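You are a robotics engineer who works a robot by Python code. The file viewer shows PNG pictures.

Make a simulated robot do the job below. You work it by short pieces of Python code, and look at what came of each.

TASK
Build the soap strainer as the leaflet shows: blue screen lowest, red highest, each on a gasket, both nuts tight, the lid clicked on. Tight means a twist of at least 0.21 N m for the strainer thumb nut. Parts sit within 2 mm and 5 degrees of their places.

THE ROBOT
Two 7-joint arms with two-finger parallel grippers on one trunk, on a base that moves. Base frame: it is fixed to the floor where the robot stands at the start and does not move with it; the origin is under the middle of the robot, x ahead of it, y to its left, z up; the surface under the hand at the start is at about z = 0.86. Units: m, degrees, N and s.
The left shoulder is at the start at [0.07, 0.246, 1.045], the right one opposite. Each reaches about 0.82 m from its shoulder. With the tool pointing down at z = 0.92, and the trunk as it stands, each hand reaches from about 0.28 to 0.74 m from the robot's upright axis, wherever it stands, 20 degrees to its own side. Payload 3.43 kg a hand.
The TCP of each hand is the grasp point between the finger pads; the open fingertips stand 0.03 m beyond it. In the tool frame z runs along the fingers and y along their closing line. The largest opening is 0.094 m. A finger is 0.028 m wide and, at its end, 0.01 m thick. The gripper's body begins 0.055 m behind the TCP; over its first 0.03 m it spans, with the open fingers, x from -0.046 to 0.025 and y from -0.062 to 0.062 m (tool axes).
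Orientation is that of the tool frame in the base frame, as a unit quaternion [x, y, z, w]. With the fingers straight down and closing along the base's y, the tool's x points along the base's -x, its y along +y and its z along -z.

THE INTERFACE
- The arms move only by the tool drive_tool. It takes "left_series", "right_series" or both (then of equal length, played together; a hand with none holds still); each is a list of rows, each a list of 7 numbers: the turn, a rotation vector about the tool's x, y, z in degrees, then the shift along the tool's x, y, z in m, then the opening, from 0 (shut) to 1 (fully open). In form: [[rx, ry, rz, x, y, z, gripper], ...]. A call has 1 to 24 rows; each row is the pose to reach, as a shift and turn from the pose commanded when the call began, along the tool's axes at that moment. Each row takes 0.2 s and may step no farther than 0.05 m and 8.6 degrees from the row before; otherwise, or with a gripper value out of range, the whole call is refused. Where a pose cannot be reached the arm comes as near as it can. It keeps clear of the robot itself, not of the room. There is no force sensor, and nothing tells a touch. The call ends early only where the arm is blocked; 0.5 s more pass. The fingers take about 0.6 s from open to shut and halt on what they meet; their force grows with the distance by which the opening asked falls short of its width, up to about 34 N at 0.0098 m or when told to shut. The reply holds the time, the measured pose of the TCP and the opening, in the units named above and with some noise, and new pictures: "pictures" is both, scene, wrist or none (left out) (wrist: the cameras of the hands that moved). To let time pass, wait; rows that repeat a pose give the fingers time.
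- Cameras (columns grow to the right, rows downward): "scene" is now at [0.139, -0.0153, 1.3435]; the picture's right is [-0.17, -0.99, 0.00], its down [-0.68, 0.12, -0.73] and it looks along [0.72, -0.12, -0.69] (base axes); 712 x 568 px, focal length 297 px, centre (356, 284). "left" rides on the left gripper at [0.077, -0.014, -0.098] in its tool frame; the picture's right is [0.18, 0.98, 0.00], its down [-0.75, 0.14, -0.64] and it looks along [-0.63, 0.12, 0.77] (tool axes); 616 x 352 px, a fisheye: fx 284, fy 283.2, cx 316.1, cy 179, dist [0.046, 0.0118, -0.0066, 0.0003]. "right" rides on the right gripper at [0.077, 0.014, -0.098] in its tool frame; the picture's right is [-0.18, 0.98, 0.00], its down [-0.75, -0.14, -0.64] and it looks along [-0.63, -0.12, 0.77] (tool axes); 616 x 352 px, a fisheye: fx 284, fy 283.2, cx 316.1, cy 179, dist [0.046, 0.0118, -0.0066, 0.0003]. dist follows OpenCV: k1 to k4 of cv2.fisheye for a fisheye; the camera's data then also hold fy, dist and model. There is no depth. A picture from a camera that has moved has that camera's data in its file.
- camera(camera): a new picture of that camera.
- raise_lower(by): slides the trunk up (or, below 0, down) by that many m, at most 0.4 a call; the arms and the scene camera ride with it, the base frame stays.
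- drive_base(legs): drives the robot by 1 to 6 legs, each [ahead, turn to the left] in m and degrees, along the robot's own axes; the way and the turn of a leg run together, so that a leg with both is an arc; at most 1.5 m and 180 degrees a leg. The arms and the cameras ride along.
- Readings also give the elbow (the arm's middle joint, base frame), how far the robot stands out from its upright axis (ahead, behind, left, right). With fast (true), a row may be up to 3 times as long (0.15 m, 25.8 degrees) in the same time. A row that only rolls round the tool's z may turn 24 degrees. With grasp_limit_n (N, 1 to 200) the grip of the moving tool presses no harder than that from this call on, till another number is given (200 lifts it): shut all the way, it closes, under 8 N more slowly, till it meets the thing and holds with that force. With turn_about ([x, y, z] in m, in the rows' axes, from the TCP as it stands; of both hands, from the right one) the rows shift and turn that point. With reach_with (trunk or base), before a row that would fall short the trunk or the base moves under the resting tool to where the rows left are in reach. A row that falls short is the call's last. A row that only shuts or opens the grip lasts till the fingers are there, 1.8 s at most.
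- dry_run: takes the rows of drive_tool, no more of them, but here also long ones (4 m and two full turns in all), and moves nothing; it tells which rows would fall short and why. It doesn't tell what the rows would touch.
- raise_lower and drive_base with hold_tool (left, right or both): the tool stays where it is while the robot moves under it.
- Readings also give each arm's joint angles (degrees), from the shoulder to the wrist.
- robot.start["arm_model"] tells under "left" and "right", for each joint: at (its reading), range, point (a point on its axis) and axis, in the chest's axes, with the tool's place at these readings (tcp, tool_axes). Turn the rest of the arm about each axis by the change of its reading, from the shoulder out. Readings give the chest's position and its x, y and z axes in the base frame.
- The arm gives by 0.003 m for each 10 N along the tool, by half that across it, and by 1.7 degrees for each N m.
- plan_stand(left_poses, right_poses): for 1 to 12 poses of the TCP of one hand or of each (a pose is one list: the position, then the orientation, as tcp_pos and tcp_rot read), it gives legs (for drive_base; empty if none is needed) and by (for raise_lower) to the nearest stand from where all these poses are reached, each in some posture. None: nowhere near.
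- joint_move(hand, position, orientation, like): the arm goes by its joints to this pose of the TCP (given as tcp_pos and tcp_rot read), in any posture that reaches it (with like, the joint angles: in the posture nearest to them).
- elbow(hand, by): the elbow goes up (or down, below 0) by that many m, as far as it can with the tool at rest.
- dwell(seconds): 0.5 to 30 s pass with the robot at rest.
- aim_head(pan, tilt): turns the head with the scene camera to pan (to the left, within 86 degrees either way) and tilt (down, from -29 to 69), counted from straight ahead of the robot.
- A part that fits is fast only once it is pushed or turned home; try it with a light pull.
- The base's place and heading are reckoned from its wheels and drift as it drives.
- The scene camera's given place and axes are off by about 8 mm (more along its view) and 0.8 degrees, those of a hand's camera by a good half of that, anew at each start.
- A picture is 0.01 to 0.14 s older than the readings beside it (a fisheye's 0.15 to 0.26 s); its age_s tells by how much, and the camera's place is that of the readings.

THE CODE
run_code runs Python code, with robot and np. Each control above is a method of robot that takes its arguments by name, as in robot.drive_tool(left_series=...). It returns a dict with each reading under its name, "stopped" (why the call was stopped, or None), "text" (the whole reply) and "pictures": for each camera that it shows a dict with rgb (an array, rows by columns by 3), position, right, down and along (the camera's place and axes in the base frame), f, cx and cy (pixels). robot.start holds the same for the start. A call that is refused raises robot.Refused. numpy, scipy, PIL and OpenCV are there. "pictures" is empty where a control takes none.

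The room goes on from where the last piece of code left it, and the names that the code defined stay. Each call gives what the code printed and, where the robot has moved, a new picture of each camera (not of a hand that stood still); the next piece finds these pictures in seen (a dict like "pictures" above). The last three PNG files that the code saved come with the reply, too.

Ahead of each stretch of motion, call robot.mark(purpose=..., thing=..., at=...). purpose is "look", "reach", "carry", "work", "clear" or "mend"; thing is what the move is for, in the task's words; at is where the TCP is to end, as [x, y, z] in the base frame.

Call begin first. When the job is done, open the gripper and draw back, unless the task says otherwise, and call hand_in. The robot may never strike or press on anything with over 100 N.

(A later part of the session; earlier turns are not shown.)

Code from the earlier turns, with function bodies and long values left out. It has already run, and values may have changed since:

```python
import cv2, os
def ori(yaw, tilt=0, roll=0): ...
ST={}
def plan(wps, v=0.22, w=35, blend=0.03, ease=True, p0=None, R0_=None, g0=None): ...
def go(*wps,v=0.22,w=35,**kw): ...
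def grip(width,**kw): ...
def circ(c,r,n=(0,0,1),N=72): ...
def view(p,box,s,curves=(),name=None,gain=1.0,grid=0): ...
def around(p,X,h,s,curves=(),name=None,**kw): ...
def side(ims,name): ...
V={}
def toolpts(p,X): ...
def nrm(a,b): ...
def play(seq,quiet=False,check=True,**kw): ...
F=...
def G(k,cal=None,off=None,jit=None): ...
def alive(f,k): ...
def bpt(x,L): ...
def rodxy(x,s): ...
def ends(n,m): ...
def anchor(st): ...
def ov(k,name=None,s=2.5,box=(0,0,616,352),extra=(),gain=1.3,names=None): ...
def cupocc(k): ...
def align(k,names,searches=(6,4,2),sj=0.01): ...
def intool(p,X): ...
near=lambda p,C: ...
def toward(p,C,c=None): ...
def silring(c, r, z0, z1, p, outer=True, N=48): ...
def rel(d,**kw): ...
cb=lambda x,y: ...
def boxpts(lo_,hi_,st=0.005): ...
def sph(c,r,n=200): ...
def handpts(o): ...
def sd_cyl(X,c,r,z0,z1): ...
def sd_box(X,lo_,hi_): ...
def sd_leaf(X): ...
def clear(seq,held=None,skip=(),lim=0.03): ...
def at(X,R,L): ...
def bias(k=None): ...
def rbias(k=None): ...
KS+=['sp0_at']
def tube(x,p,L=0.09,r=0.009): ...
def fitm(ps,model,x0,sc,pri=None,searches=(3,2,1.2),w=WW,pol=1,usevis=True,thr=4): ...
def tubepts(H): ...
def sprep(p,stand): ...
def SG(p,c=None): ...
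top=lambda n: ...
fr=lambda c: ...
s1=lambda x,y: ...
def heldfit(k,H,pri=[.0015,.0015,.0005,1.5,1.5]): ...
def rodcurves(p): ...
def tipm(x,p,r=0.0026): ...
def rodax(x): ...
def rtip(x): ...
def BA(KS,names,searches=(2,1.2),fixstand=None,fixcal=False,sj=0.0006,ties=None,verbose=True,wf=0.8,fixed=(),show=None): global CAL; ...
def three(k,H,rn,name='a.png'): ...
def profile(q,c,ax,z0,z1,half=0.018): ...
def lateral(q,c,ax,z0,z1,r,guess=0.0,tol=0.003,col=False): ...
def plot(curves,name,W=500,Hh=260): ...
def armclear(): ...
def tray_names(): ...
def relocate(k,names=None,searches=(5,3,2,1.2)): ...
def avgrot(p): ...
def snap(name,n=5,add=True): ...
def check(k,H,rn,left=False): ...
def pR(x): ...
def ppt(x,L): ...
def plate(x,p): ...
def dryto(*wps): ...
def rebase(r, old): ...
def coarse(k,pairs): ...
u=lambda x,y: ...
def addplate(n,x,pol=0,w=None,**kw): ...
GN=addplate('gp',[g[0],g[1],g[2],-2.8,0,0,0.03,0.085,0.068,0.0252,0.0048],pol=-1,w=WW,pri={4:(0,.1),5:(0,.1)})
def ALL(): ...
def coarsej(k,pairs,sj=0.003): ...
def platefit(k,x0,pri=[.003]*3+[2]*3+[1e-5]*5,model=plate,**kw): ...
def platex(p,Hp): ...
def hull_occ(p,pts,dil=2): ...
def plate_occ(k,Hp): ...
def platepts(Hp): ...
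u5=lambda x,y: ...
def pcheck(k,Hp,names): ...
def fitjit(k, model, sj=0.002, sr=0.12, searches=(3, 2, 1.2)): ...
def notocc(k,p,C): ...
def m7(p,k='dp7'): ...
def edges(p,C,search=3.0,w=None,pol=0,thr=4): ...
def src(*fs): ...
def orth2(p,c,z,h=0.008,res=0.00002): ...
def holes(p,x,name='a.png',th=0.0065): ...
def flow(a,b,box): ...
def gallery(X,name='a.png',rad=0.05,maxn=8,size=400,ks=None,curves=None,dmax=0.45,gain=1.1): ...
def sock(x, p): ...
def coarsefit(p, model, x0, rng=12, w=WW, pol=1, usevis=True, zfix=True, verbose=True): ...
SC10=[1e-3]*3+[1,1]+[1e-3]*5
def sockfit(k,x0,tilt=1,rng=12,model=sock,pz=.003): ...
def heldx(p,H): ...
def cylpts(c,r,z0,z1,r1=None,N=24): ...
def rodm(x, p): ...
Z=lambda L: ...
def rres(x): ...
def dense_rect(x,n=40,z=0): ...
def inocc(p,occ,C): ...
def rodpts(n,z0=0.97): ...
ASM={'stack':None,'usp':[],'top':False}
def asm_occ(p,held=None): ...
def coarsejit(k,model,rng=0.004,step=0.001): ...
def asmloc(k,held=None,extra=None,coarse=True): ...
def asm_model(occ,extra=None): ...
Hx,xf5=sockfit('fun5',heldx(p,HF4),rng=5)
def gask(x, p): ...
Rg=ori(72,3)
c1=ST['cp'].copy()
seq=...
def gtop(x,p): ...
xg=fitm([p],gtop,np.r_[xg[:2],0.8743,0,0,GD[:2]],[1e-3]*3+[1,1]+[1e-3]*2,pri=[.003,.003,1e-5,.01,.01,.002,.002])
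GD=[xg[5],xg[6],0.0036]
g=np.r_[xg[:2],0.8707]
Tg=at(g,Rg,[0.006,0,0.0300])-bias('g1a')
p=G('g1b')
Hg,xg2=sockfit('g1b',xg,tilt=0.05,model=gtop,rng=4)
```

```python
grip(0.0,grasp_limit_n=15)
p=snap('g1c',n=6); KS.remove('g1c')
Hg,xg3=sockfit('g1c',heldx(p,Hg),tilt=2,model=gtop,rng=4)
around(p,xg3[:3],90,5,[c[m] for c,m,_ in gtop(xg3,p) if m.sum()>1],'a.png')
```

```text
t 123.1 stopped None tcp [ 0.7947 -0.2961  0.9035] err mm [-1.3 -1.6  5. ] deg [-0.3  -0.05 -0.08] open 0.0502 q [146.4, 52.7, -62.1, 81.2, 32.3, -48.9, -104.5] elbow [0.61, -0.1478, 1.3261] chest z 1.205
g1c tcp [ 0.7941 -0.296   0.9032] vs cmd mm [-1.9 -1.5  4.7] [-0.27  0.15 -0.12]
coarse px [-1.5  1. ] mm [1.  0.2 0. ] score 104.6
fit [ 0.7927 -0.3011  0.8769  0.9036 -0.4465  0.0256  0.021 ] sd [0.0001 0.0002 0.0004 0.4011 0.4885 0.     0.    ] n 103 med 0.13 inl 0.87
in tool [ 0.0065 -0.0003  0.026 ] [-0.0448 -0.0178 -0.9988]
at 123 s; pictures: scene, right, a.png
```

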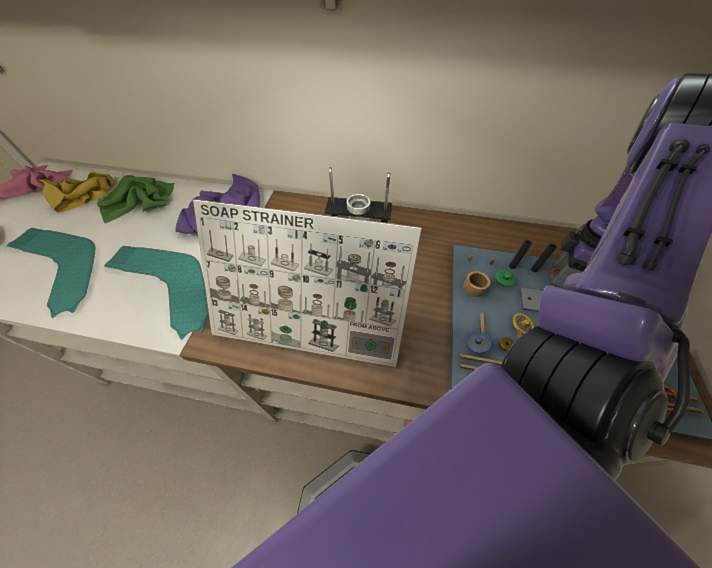

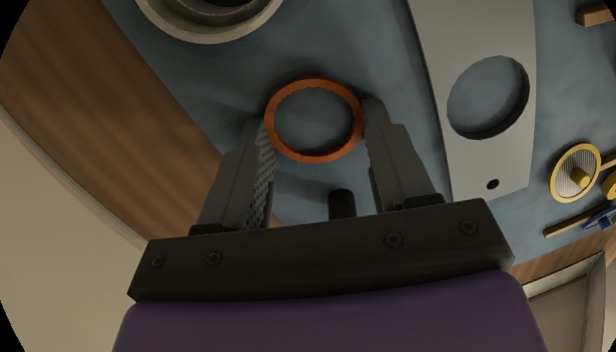

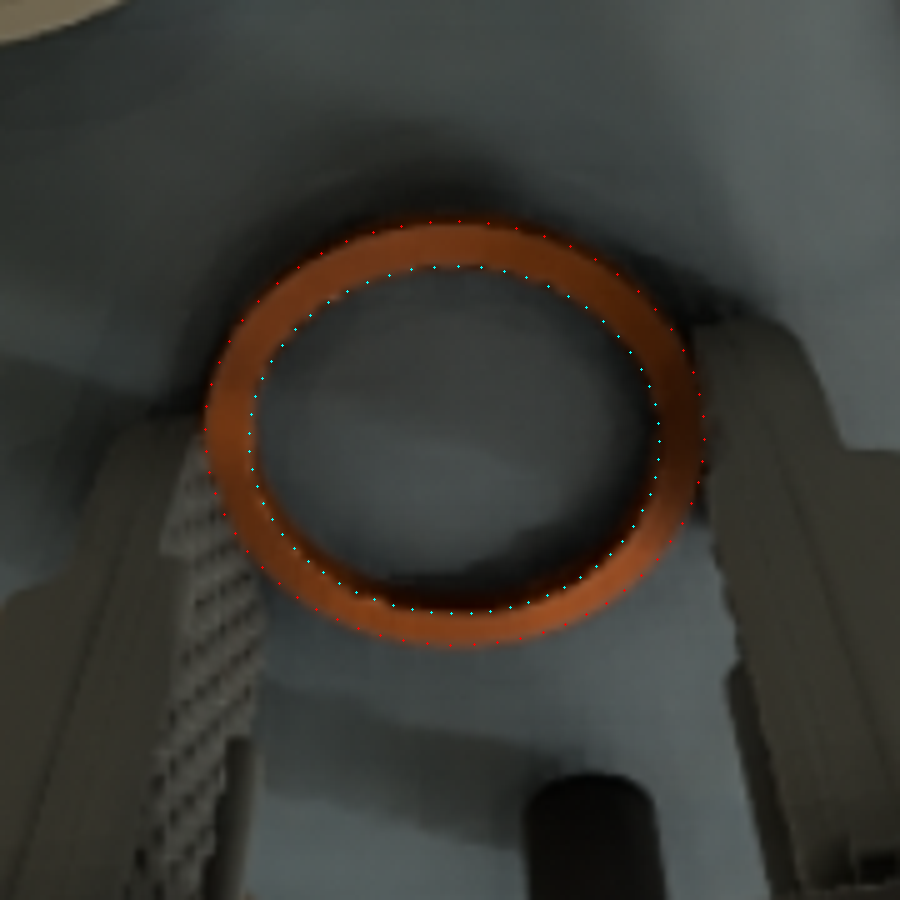

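```python
F['g1']['t1']='g1b'
def flatpts(H,r,t,N=24):
    return np.r_[circ(H['c'],r,H['n'],N),circ(H['c']-H['n']*t,r,H['n'],N)]
HELD=flatpts(Hg,0.0256,0.0036)
Rp=ori(70,12); e=np.array([np.cos(np.radians(250)),np.sin(np.radians(250)),0])
BIA=np.array([0.0016,-0.0026,0.0012])
S0_=ASM['stack'].copy()
Tf=at(S0_+[0,0,0.0036+0.0012],Rp,Hg['c'])-BIA
hov=Tf-0.004*e+[0,0,0.014]
c1=ST['cp'].copy()
seq=plan([(c1+[0,-0.003,0.03],None,None,0.08),(c1+[0.002,-0.003,0.125],None,None,0.2),([0.825,0.02,1.115],ori(70,8),None),([0.85,0.17,1.13],Rp,None),([hov[0],hov[1],1.115],None,None,0.18),(hov+[0,0,0.03],None,None,0.15),(hov,None,None,0.1)])
clear(seq,held=HELD,skip=('mat',))
clear(plan([(Tf+0.002*e,Rp)],p0=hov,R0_=Rp),held=HELD,skip=('mat','sp3','sp2','ring2'))
robot.mark(purpose='carry',thing='gasket',at=Tf.tolist())
play(seq)
p=snap('g1d',n=8); KS.remove('g1d')
Hg2,xg4=sockfit('g1d',heldx(p,Hg),tilt=2,model=gtop,rng=4)
view(p,(50,0,430,230),4,[c[m] for c,m,_ in gtop(xg4,p) if m.sum()>1],'a.png',gain=1.2)
```

```text
rows 23 clearances mm [(10, 'stack', 'held', 22), (12, 'stack', 'fingers', 22), (16, 'sp3', 'body', 0), (18, 'rodR', 'held', 17), (21, 'rodR', 'fingers', 16), (27, 'sp3', 'held', 0), (29, 'mid', 'held', 22)]
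rows 3 clearances mm [(-4, 'stack', 'held', 2), (-3, 'rodR', 'body', 0), (-2, 'stack', 'fingers', 2), (-1, 'rodR', 'held', 0), (3, 'lid', 'fingers', 0), (4, 'mid', 'held', 0), (5, 'rodR', 'fingers', 0), (6, 'mid', 'fingers', 0), (9, 'lid', 'held', 0), (15, 'rsp', 'held', 0), (20, 'rsp', 'fingers', 0)]
t 128.2 stopped None tcp [0.8715 0.2354 1.0339] err mm [ 0.7 -2.2  0.9] deg [-0.05 -0.07 -0.33] open 0.0497 q [127.1, -0.1, -28.3, 72.4, 55.6, -64.5, -47.1] elbow [0.5619, 0.1254, 1.358] chest z 1.2049
g1d tcp [0.8717 0.2362 1.0332] vs cmd mm [ 0.9 -1.4  0.2] [ 0.12  0.   -0.27]
coarse px [ 0.5 -0.5] mm [-0.4 -0.2  0. ] score 102.6
fit [ 0.8716  0.2352  1.0066 -2.308  -9.0462  0.0256  0.021 ] sd [0.0002 0.0003 0.0004 0.4387 0.5303 0.     0.    ] n 96 med 0.2 inl 0.8
in tool [ 0.0065 -0.0002  0.0258] [-0.0485 -0.0173 -0.9987]
at 128 s; pictures: scene, right, a.png
```

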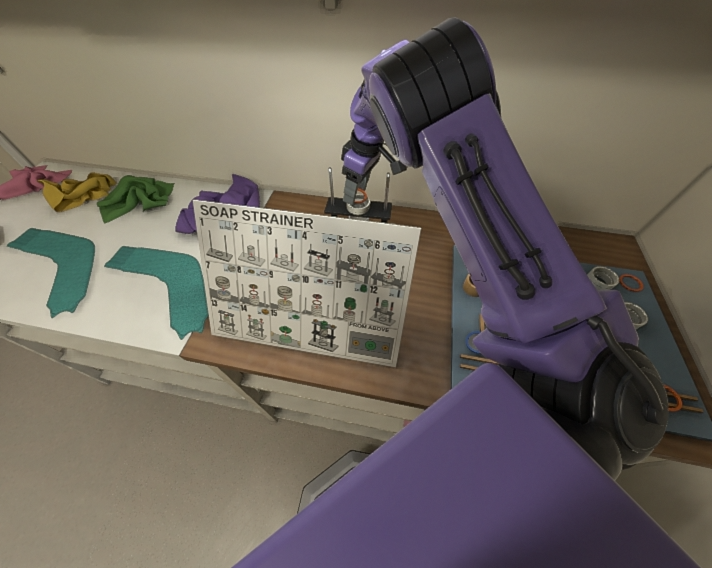

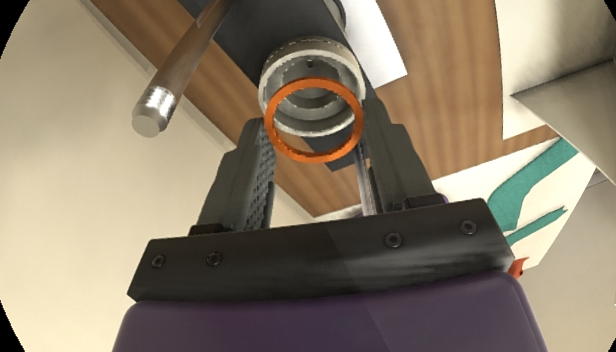

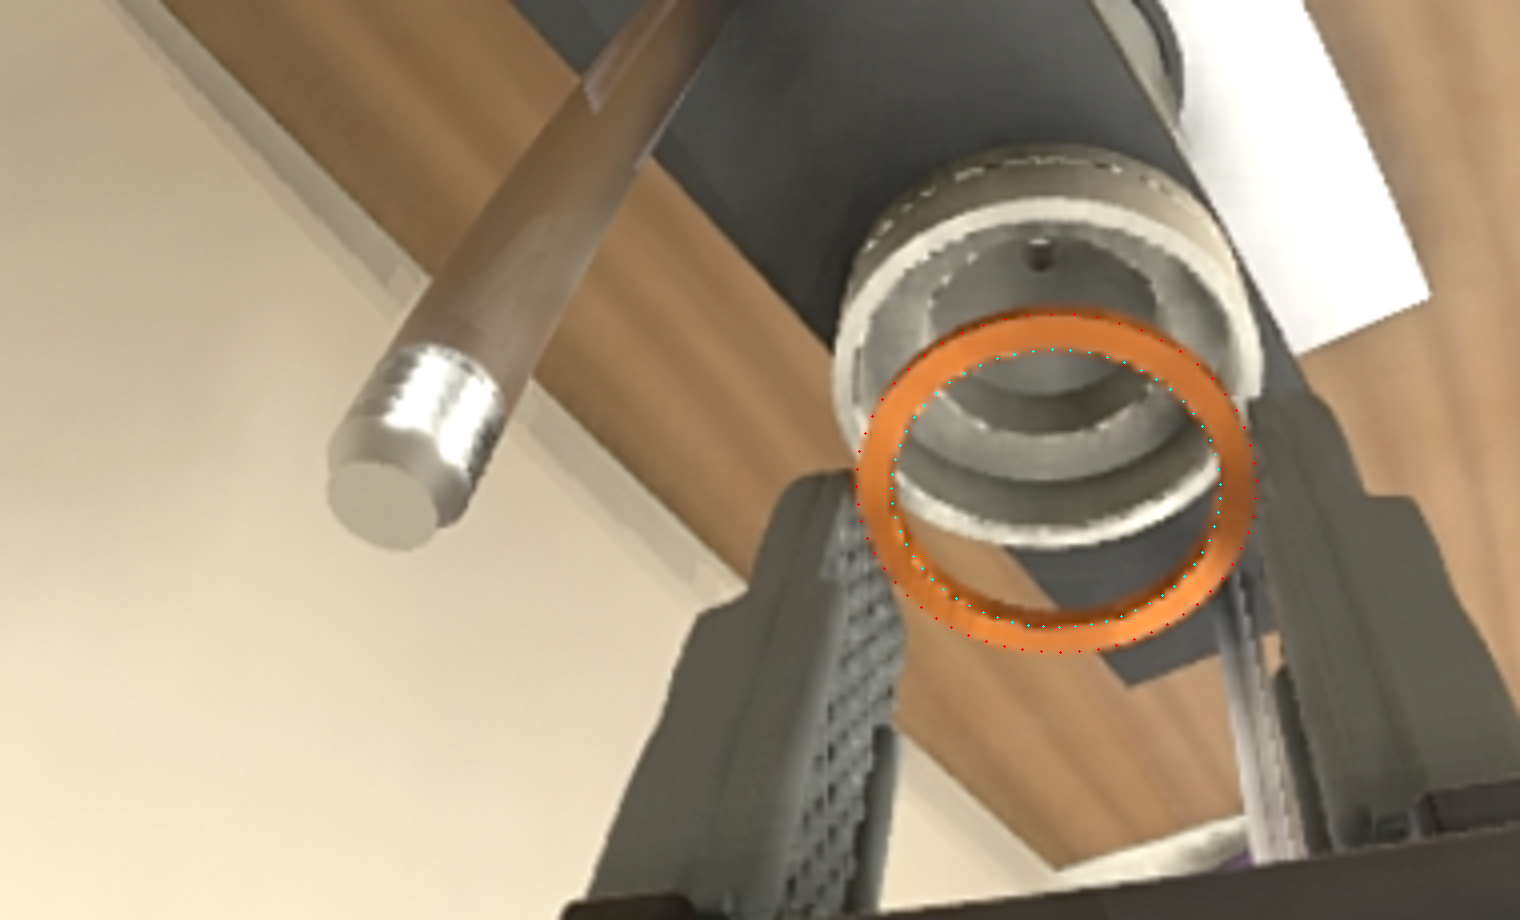

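```python
def ring_occ(p,x,ro,ri,t):
    n=nrm(x[3],x[4]); c=np.array(x[:3])
    o=hull_occ(p,np.r_[circ(c,ro,n),circ(c-n*t,ro,n)],3)
    if ri: 
        h=(hull_occ(p,circ(c,ri,n),0)&hull_occ(p,circ(c-n*t,ri,n),0)).astype(np.uint8); o&=~(cv2.erode(h,np.ones((7,7),np.uint8))>0)
    return o
def masked(model,occ,drop=()):
    def m(x,p):
        return [(it[0],it[1]&~inocc(p,occ,it[0]))+tuple(it[2:]) for i,it in enumerate(model(x,p)) if i not in drop]
    return m
FD=[0.0295,0.0264,0.0174,0.0124,0.017]
def sockhere(k,occ,x0,drop=(),rng=3,pz=0.002,tilt=0.1):
    p=G(k); mm=masked(sock,occ,drop); x=coarsefit(p,mm,x0,rng) if rng else np.array(x0,float)
    return fitm([p],mm,x,SC10,pri=[.003,.003,pz,tilt,tilt]+[1e-5]*5),mm
def offs(xh,xs,t,az=250):
    e=np.array([np.cos(np.radians(az)),np.sin(np.radians(az)),0]); l=np.array([-e[1],e[0],0]); d=xh[:3]-nrm(xh[3],xh[4])*t-xs[:3]
    print('held bottom minus socket top mm: xyz',(d*1000).round(1),'lead',round(d@e*1000,1),'side',round(d@l*1000,1)); return d
p,m=asmloc('g1d',HELD); xg4=heldx(p,Hg2)
xs,mm=sockhere('g1d',ring_occ(p,xg4,0.0256,0.021,0.0036),np.r_[ASM['stack'],0,0,FD])
d=offs(xg4,xs,0.0036)
view(p,(100,0,430,200),4.6,[C[k_] for C,k_,o in m(p)+mm(xs,p) if k_.sum()>1],'a.png',gain=1.0)
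```

```text
coarse jit mm [ 0. -2.  1.]
jit [ 0.0004 -0.0021  0.0007 -0.0996  0.1187 -0.1064] sd [0.0002 0.0001 0.0002 0.0635 0.0845 0.0996] [(30, 0.18), (11, 0.6), (32, 0.49), (37, 0.28), (17, 0.19)]
true-cmd mm [ 1.3 -3.5  0.9]
coarse px [ 0.5 -0.5] mm [-0.4 -0.1  0. ] score 133.2
fit [0.8704 0.2298 0.9886 0.0157 0.0096 0.0295 0.0264 0.0174 0.0124 0.017 ] sd [0.0001 0.0001 0.0002 0.0953 0.0942 0.     0.     0.     0.     0.    ] n 135 med 0.19 inl 0.82
held bottom minus socket top mm: xyz [ 1.7  3.8 15.1] lead -4.1 side 0.3
at 128 s; pictures: a.png
```

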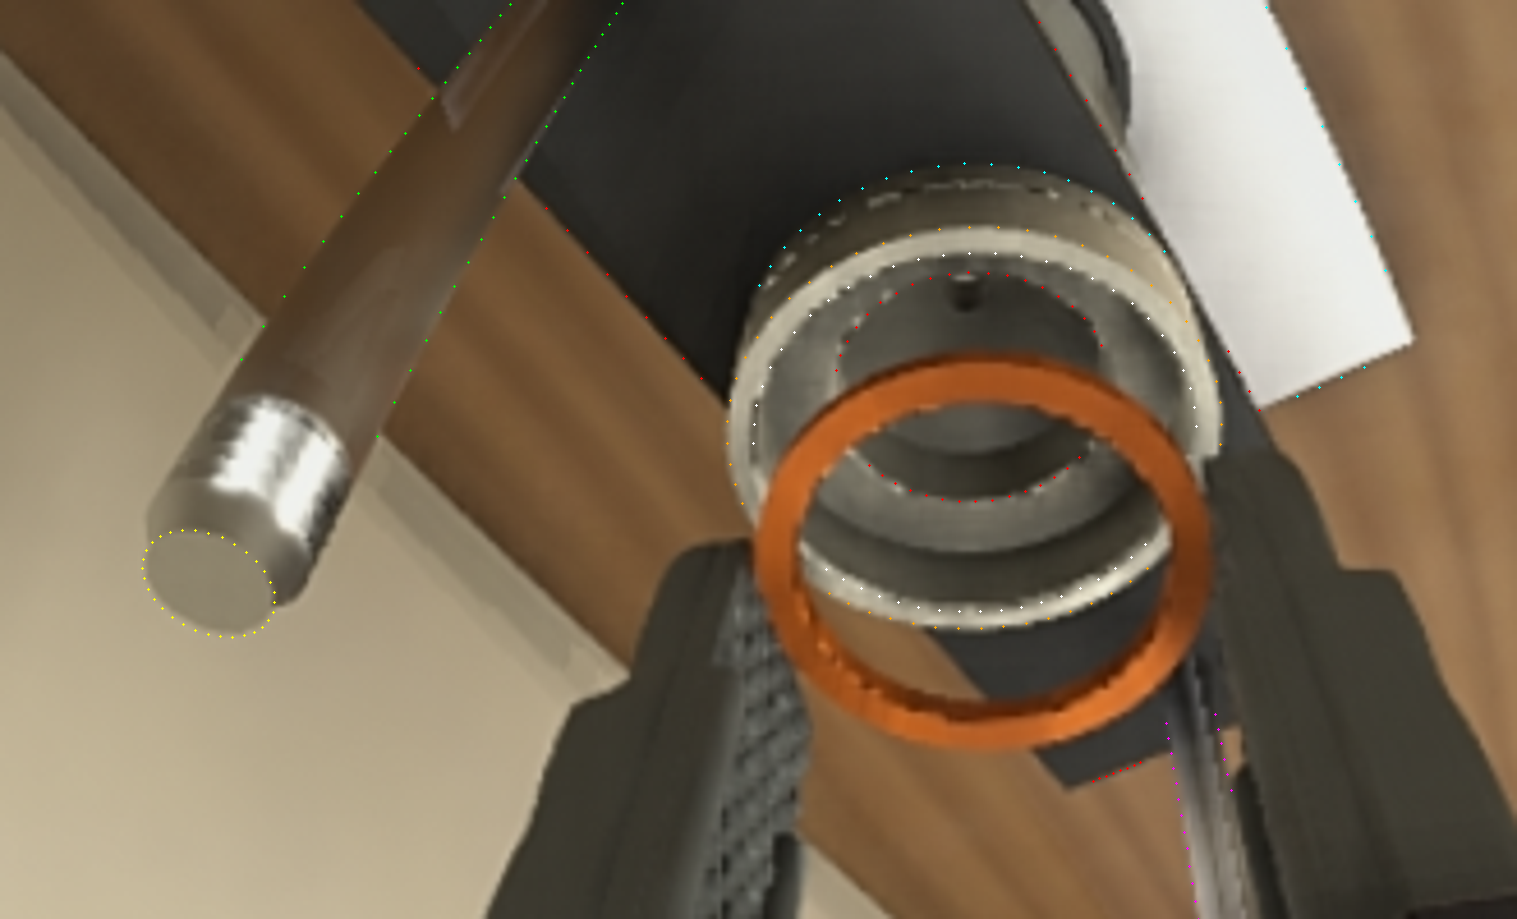

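```python
l=np.array([-e[1],e[0],0]); c1=ST['cp'].copy()
go((c1+0.002*e-0.0003*l+[0,0,-0.012],None,None,0.035),(c1+0.0046*e-0.0003*l+[0,0,-0.0132],None,None,0.012))
p=snap('g1e',n=8); KS.remove('g1e')
p,m=asmloc('g1e',HELD)
Hg3,xg5=sockfit('g1e',heldx(p,Hg2),tilt=2,model=gtop,rng=3)
xs2,mm=sockhere('g1e',ring_occ(p,xg5,0.0256,0.021,0.0036),xs,rng=2,pz=0.0005)
d=offs(xg5,xs2,0.0036)
side([around(p,xs2[:3],70,6,[],gain=1.0),around(p,xs2[:3],70,6,[C[k_] for C,k_,o in mm(xs2,p)+gtop(xg5,p) if k_.sum()>1],gain=1.0)],'a.png')
```

```text
t 129.3 stopped None tcp [0.8699 0.2324 1.0223] err mm [ 0.9 -1.   2.5] deg [ 0.01 -0.17 -0.24] open 0.0497 q [126.7, 0.2, -27.8, 73.8, 55.5, -62.4, -49.0] elbow [0.5629, 0.1241, 1.3557] chest z 1.2046
g1e tcp [0.8697 0.2326 1.0223] vs cmd mm [ 0.7 -0.8  2.5] [ 0.1  -0.16 -0.23]
coarse jit mm [0. 0. 0.]
jit [ 0.0006  0.0001 -0.0004 -0.0983  0.1229 -0.0904] sd [0.0001 0.0001 0.0001 0.0534 0.0872 0.0902] [(33, 0.11), (11, 0.5), (32, 0.32), (42, 0.3), (13, 0.39)]
true-cmd mm [ 1.3 -0.7  2.1]
coarse px [ 0.  -0.5] mm [-0.2 -0.3  0. ] score 106.4
fit [ 0.8703  0.2319  0.995  -2.252  -9.2093  0.0256  0.021 ] sd [0.0001 0.0003 0.0004 0.4089 0.469  0.     0.    ] n 105 med 0.19 inl 0.85
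in tool [ 0.0063 -0.0003  0.0261] [-0.0449 -0.02   -0.9988]
coarse px [ 0.  -0.5] mm [-0.2 -0.3  0. ] score 75.9
fit [0.8704 0.2297 0.9884 0.0287 0.0181 0.0295 0.0264 0.0174 0.0124 0.017 ] sd [0.0001 0.0002 0.0003 0.0962 0.0948 0.     0.     0.     0.     0.    ] n 78 med 0.32 inl 0.73
held bottom minus socket top mm: xyz [-0.   2.7  3.1] lead -2.6 side -0.9
at 129 s; pictures: scene, right, a.png
```

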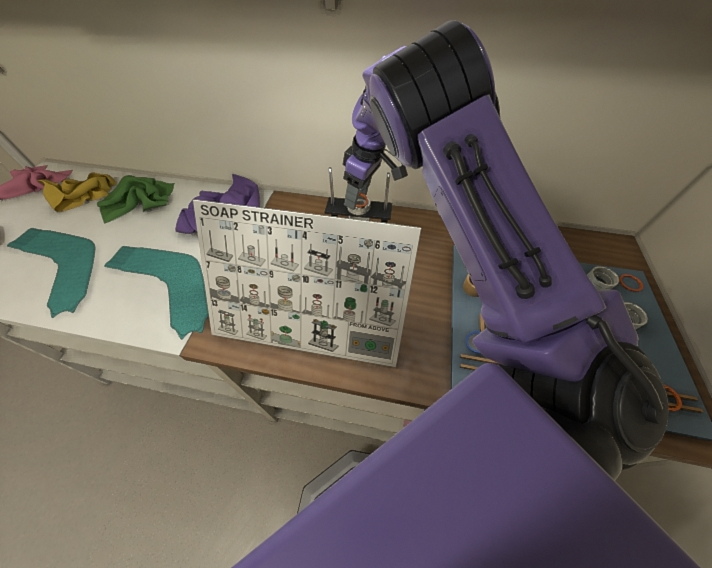

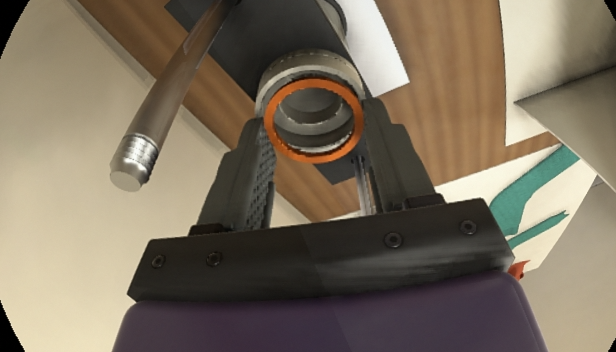

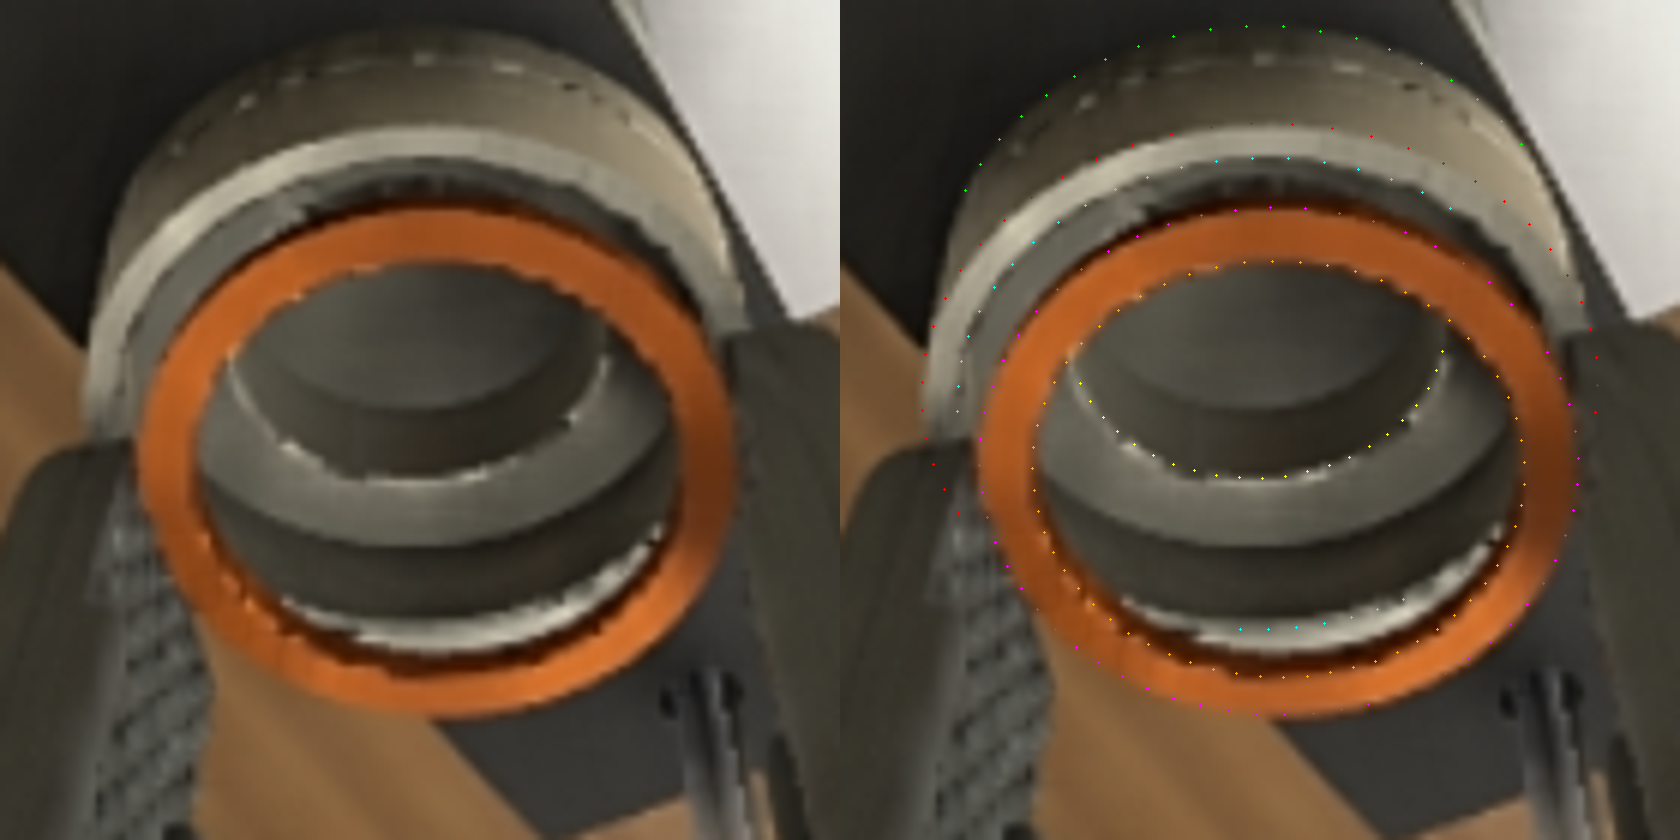

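```python
c1=ST['cp'].copy()
go((c1+0.003*e+0.0007*l+[0,0,0.0],None,None,0.01))
p=snap('g1f',n=8); KS.remove('g1f')
p,m=asmloc('g1f',HELD)
Hg3,xg5=sockfit('g1f',heldx(p,Hg3),tilt=2,model=gtop,rng=3)
xs2,mm=sockhere('g1f',ring_occ(p,xg5,0.0256,0.021,0.0036),xs,rng=2,pz=0.0005)
d=offs(xg5,xs2,0.0036)
side([around(p,xs2[:3],70,6,[],gain=1.0),around(p,xs2[:3],70,6,[C[k_] for C,k_,o in mm(xs2,p)+gtop(xg5,p) if k_.sum()>1],gain=1.0)],'a.png')
```

```text
t 130.3 stopped None tcp [0.8692 0.2289 1.0213] err mm [ 0.6 -1.4  1.5] deg [ 0.02 -0.16 -0.33] open 0.0497 q [127.1, 0.3, -27.9, 74.5, 55.4, -62.1, -49.5] elbow [0.5633, 0.1214, 1.3575] chest z 1.2045
g1f tcp [0.8688 0.2296 1.0223] vs cmd mm [ 0.2 -0.7  2.6] [ 0.15 -0.11 -0.29]
coarse jit mm [ 1. -1. -1.]
jit [ 0.0005 -0.0007 -0.0005  0.2151 -0.0372  0.1603] sd [0.0002 0.0001 0.0001 0.0482 0.0839 0.0817] [(34, 0.18), (11, 0.09), (31, 0.49), (49, 0.39), (18, 0.2)]
true-cmd mm [ 0.8 -1.4  2.1]
coarse px [0.5 0. ] mm [-0.2  0.1  0. ] score 106.5
fit [ 0.8693  0.2281  0.9952 -2.3951 -9.4286  0.0256  0.021 ] sd [0.0001 0.0003 0.0004 0.4118 0.4682 0.     0.    ] n 105 med 0.19 inl 0.9
in tool [ 0.0064 -0.0002  0.0259] [-0.0468 -0.0186 -0.9987]
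coarse px [-2. -2.] mm [ 0.2 -1.8  0. ] score 22.4
fit [0.8699 0.2268 0.9885 0.0331 0.0146 0.0295 0.0264 0.0174 0.0124 0.017 ] sd [0.0001 0.0002 0.0003 0.0967 0.0943 0.     0.     0.     0.     0.    ] n 65 med 0.17 inl 0.78
held bottom minus socket top mm: xyz [-0.4  1.9  3.1] lead -1.6 side -1.0
at 130 s; pictures: scene, right, a.png
```

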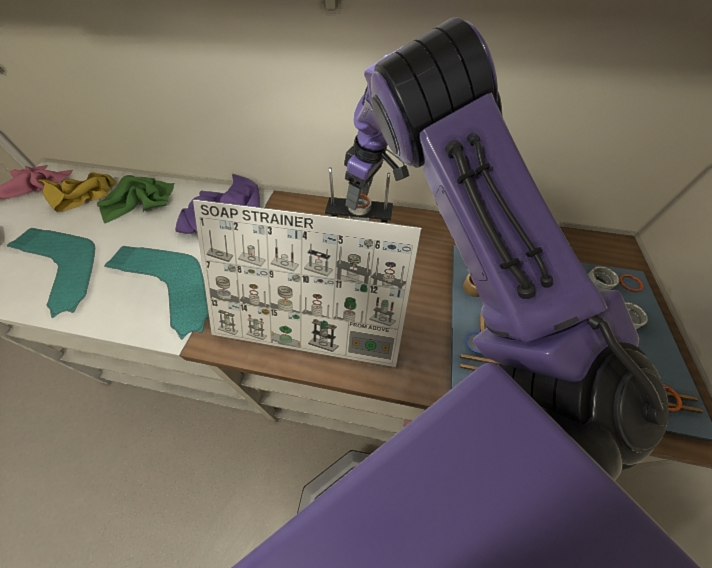

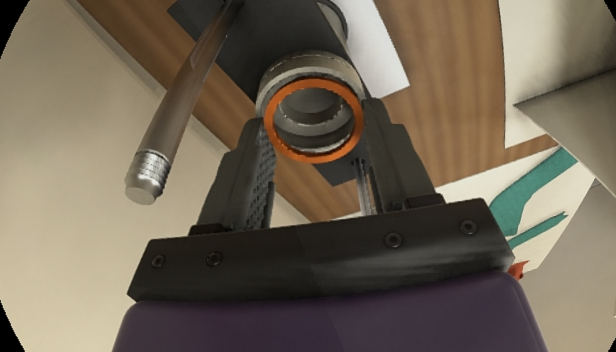

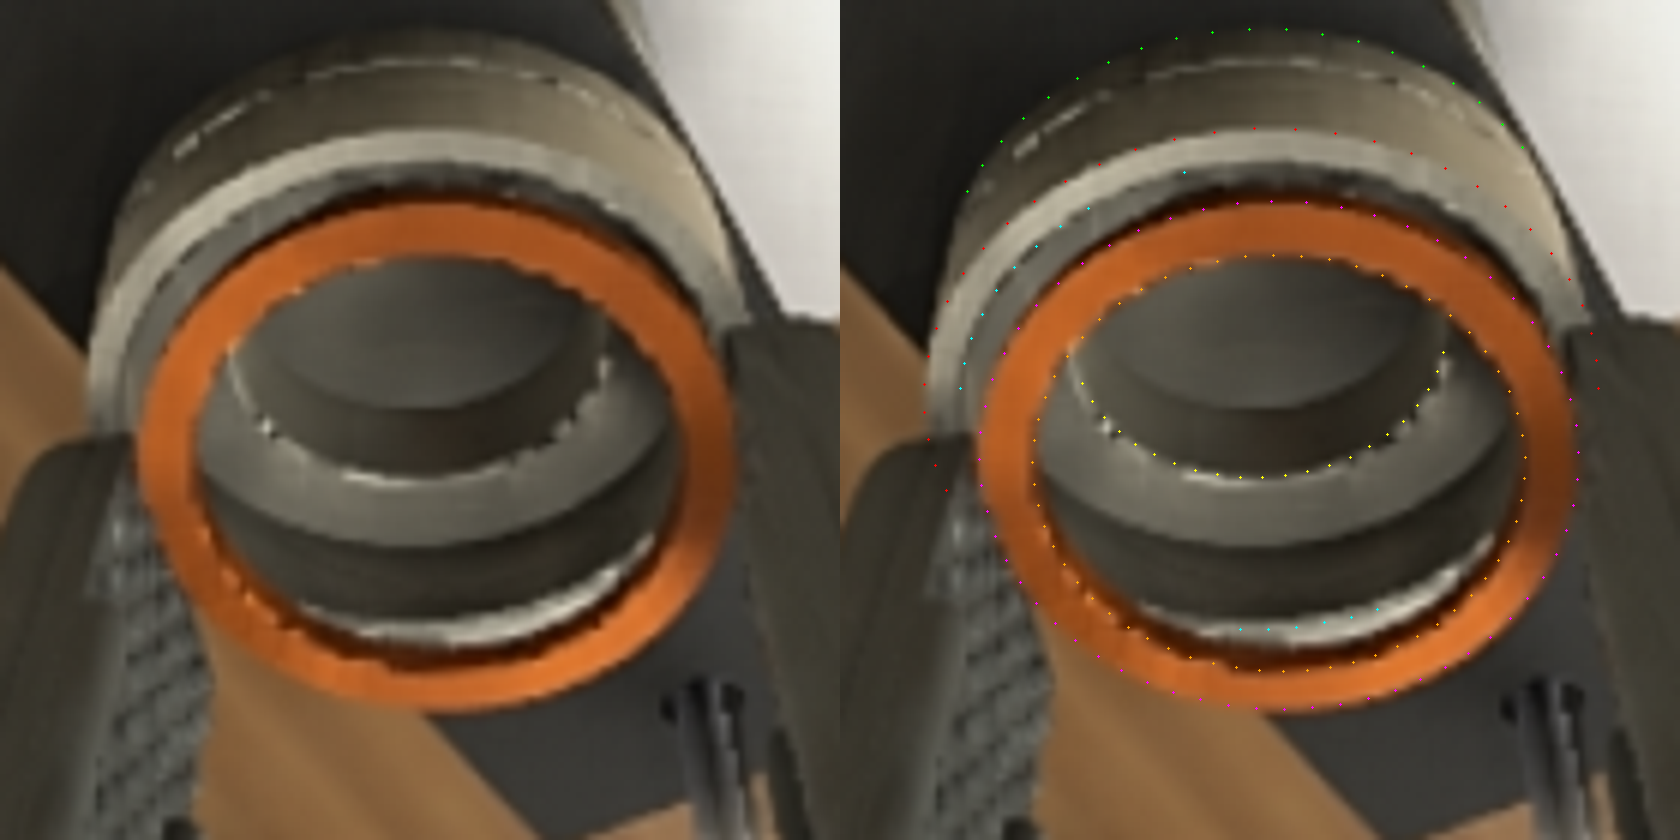

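```python
c1=ST['cp'].copy()
go((c1+[0,0,0.0018],None,None,0.01),(c1+0.0016*e+0.001*l+[0,0,0.0018],None,None,0.01))
p=snap('g1g',n=8); KS.remove('g1g')
p,m=asmloc('g1g',HELD)
Hg3,xg5=sockfit('g1g',heldx(p,Hg3),tilt=2,model=gtop,rng=3)
xs2,mm=sockhere('g1g',ring_occ(p,xg5,0.0256,0.021,0.0036),xs2,rng=4,pz=0.0005)
d=offs(xg5,xs2,0.0036)
side([around(p,xs2[:3],70,6,[],gain=1.0),around(p,xs2[:3],70,6,[C[k_] for C,k_,o in mm(xs2,p)+gtop(xg5,p) if k_.sum()>1],gain=1.0)],'a.png')
view(p,(100,0,430,210),4.6,[C[k_] for C,k_,o in m(p) if k_.sum()>1],'b.png',gain=1.2)
```

```text
t 131.4 stopped None tcp [0.8689 0.2258 1.0233] err mm [-0.1 -2.7  1.7] deg [-0.05 -0.07 -0.33] open 0.0497 q [127.4, 0.4, -28.0, 74.8, 55.2, -62.3, -49.6] elbow [0.5638, 0.1216, 1.3615] chest z 1.2057
g1g tcp [0.8693 0.2265 1.0239] vs cmd mm [ 0.3 -1.9  2.3] [-0.02 -0.   -0.33]
coarse jit mm [ 1.  0. -2.]
jit [ 0.0001 -0.0003 -0.0013  0.2197 -0.0078  0.0608] sd [0.0002 0.0001 0.0001 0.0453 0.0847 0.0889] [(34, 0.2), (12, 0.1), (30, 0.21), (43, 0.21), (9, 0.3)]
true-cmd mm [ 0.4 -2.2  1. ]
coarse px [ 0.  -0.5] mm [-0.2 -0.3  0. ] score 106.1
fit [ 0.8691  0.2252  0.9963 -2.1837 -8.9071  0.0256  0.021 ] sd [0.0001 0.0003 0.0004 0.4133 0.4725 0.     0.    ] n 104 med 0.2 inl 0.85
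in tool [ 0.0067 -0.0002  0.0255] [-0.0538 -0.0177 -0.9984]
coarse px [0. 0.] mm [-0. -0.  0.] score 43.5
fit [0.87   0.227  0.9884 0.0352 0.0298 0.0295 0.0264 0.0174 0.0124 0.017 ] sd [0.0001 0.0002 0.0003 0.0974 0.0945 0.     0.     0.     0.     0.    ] n 50 med 0.13 inl 0.98
held bottom minus socket top mm: xyz [-0.7 -1.3  4.3] lead 1.5 side -0.2
at 131 s; pictures: scene, right, a.png, b.png
```

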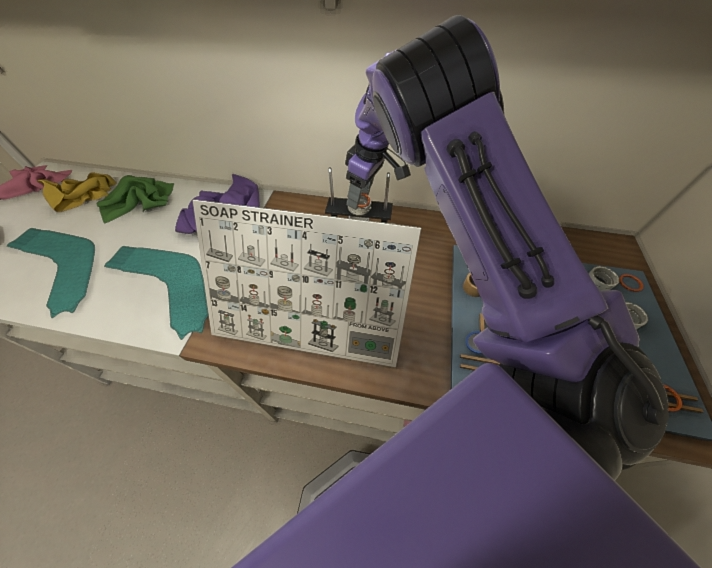

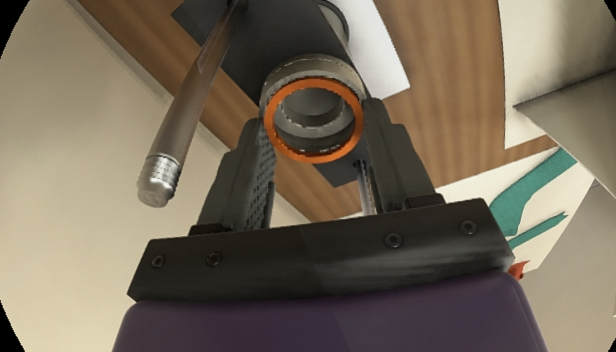

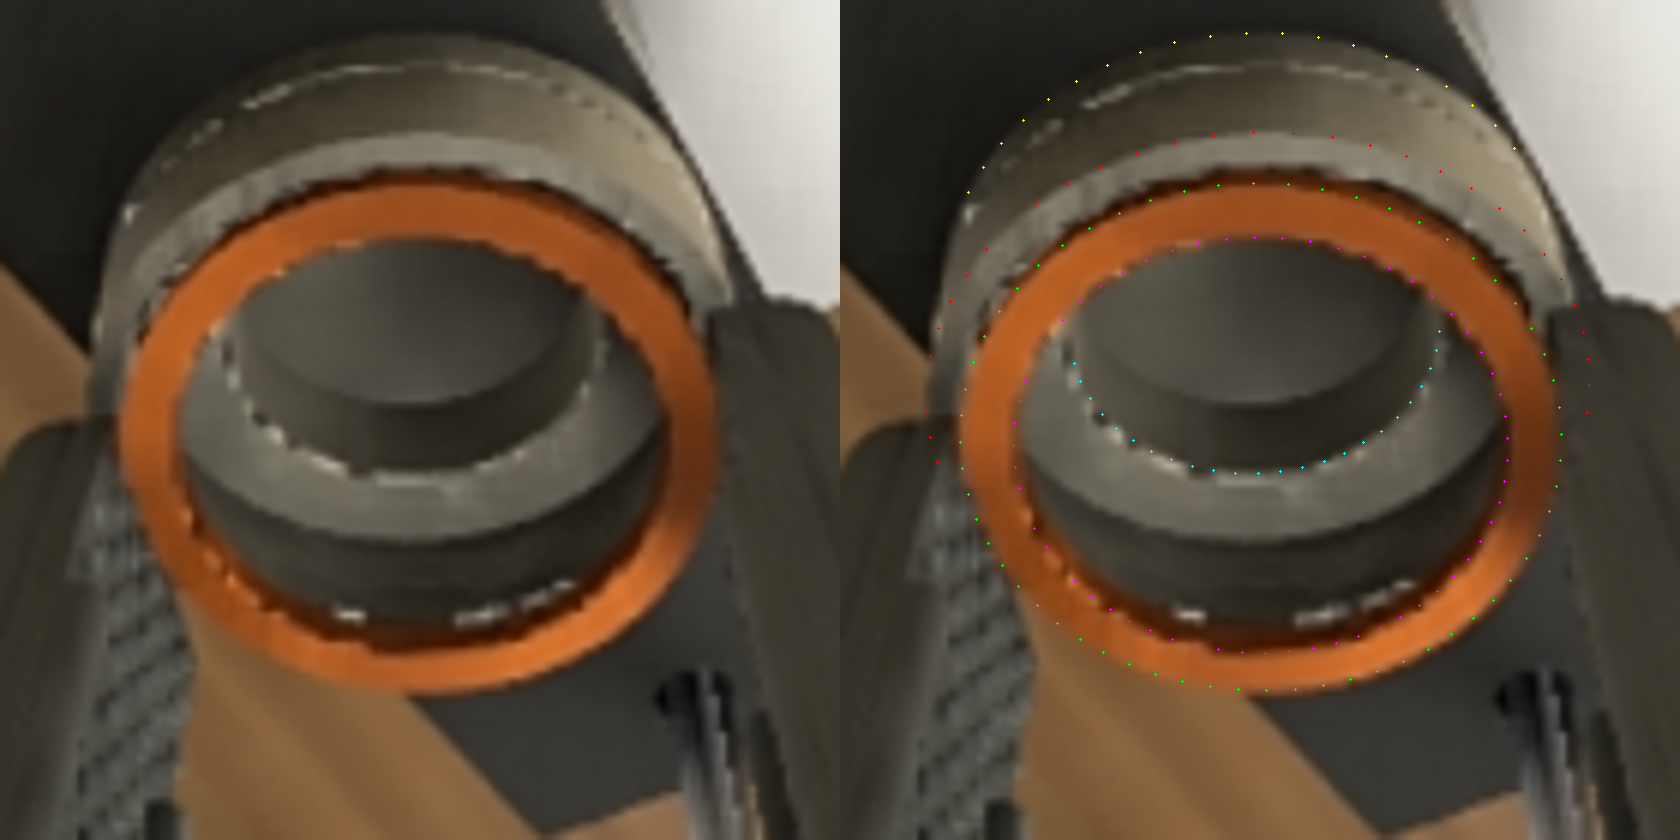

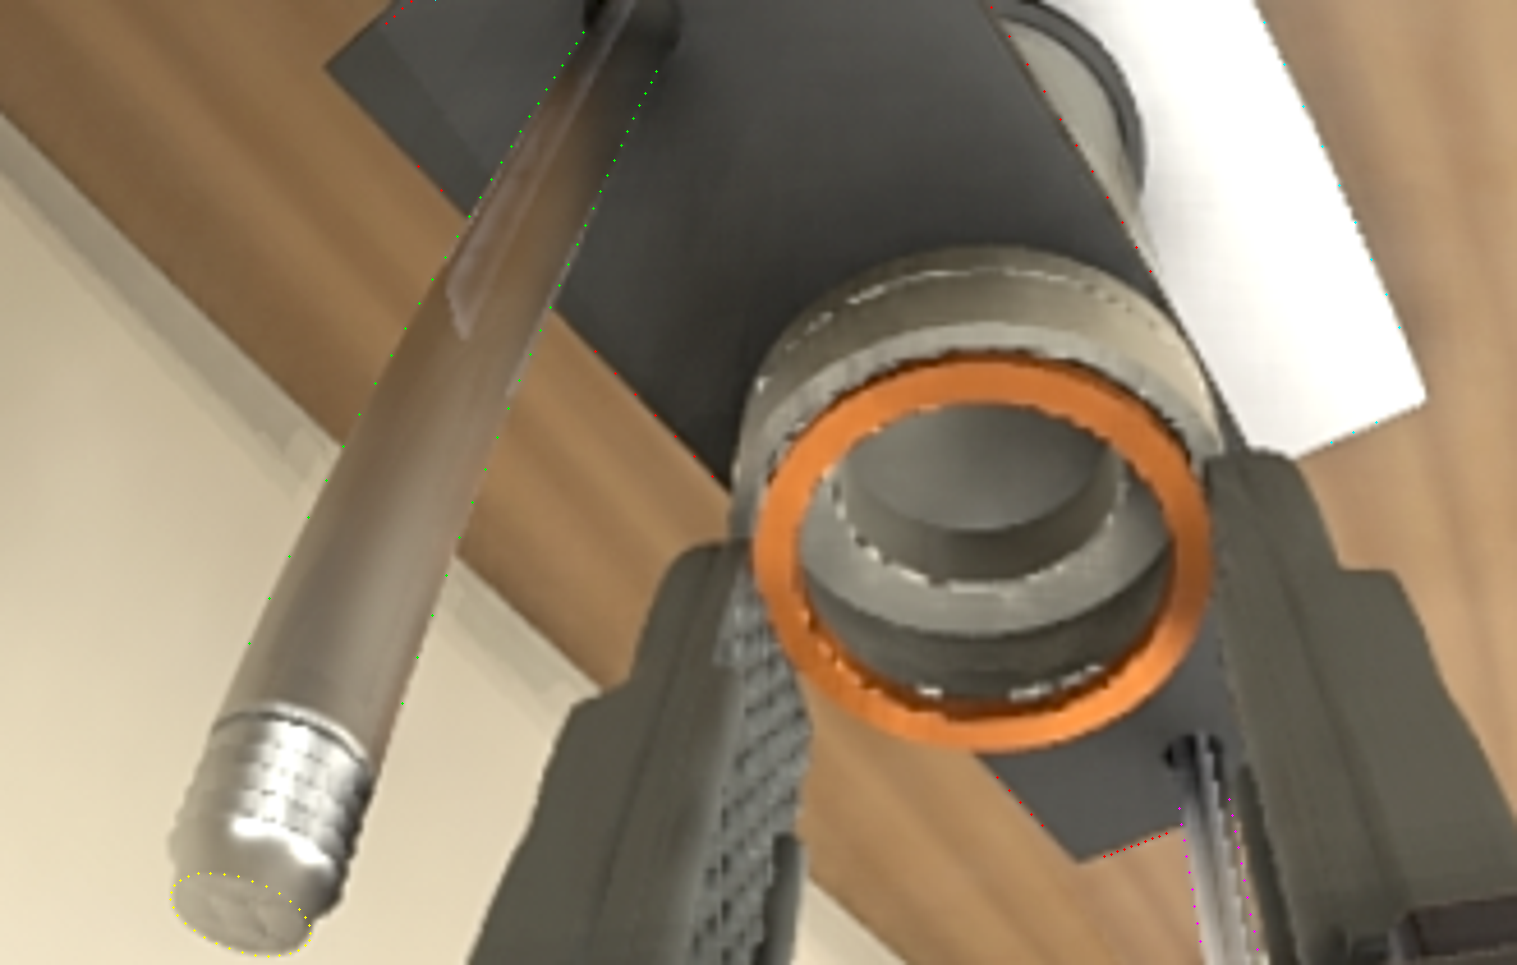

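```python
for k in('g1b','g1c','g1d','g1g'):
    q=G(k)
    for tl in(0.05,2):
        H0={'c':np.array([0.0063,0.0 if k!='g1b' else 0.0006,0.027]),'n':np.array([-0.052,0.0,-0.9986]),'dim':Hg['dim']}
        print(k,tl,end=' '); import io,contextlib
        with contextlib.redirect_stdout(io.StringIO()): Hh,xx=sockfit(k,heldx(q,H0),tilt=tl,model=gtop,rng=3)
        print(Hh['c'],Hh['n'])
print({n:flow(V['g1b']['rgb'],V['g1c']['rgb'],bx) for n,bx in {'gask top':(295,72,335,95),'gask bottom':(300,145,335,168),'gask left':(268,105,285,130),'plate':(440,50,535,145),'sp3':(322,183,362,208),'ring2':(150,5,280,50)}.items()})
```

```text
g1b 0.05 [0.0063 0.0006 0.0277] [-0.052   0.     -0.9986]
g1b 2 [0.0063 0.0006 0.0277] [-0.0496  0.0018 -0.9988]
g1c 0.05 [ 0.0066 -0.0003  0.0257] [-0.052  -0.0002 -0.9986]
g1c 2 [ 0.0065 -0.0003  0.026 ] [-0.0446 -0.0176 -0.9988]
g1d 0.05 [ 0.0066 -0.0001  0.0255] [-0.052  -0.0001 -0.9986]
g1d 2 [ 0.0065 -0.0002  0.0258] [-0.0481 -0.0149 -0.9987]
g1g 0.05 [ 0.0066 -0.0001  0.0256] [-0.052  -0.0001 -0.9986]
g1g 2 [ 0.0066 -0.0002  0.0255] [-0.0532 -0.0165 -0.9984]
{'gask top': (array([-3.4,  1.2]), 0.951), 'gask bottom': (array([-1.07,  1.24]), 0.926), 'gask left': (array([-2.42,  2.02]), 0.787), 'plate': (array([ 0.35, -0.27]), 0.998), 'sp3': (array([-0.09, -0.24]), 0.999), 'ring2': (array([ 0.15, -1.53]), 0.989)}
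at 131 s; pictures: none, as the robot has not moved
```

```python
c1=ST['cp'].copy()
go((c1-0.0017*e,None,None,0.01))
def gcheck(k,H,xs,rng=4):
    p=snap(k,n=8); KS.remove(k)
    with contextlib.redirect_stdout(io.StringIO()):
        p,m=asmloc(k,HELD)
        H2,xg=sockfit(k,heldx(p,H),tilt=2,model=gtop,rng=3)
        xs2,mm=sockhere(k,ring_occ(p,xg,0.0256,0.021,0.0036),xs,rng=rng,pz=0.0005)
    print('bias',bias(k)*1000,'held',H2['c'],H2['n'],'socket',xs2[:3])
    d=offs(xg,xs2,0.0036)
    side([around(p,xs2[:3],70,6,[],gain=1.0),around(p,xs2[:3],70,6,[C[k_] for C,k_,o in mm(xs2,p)+gtop(xg,p) if k_.sum()>1],gain=1.0)],'a.png')
    return H2,xs2,d
Hg3,xs2,d=gcheck('g1h',Hg3,xs2)
```

```text
t 132.2 stopped None tcp [0.8706 0.2271 1.0233] err mm [ 1.  -3.   1.7] deg [-0.05 -0.07 -0.33] open 0.0497 q [127.2, 0.5, -28.0, 74.2, 55.2, -62.5, -49.3] elbow [0.5634, 0.1237, 1.3564] chest z 1.2057
g1h tcp [0.8706 0.2277 1.0235] vs cmd mm [ 1.  -2.4  1.9] [ 0.05 -0.02 -0.24]
bias [ 0.2175 -4.1773  1.6842] held [ 0.0066 -0.0002  0.0257] [-0.0512 -0.0193 -0.9985] socket [0.87   0.2271 0.9884]
held bottom minus socket top mm: xyz [-0.2 -1.6  4.8] lead 1.6 side 0.4
at 132 s; pictures: scene, a.png
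```

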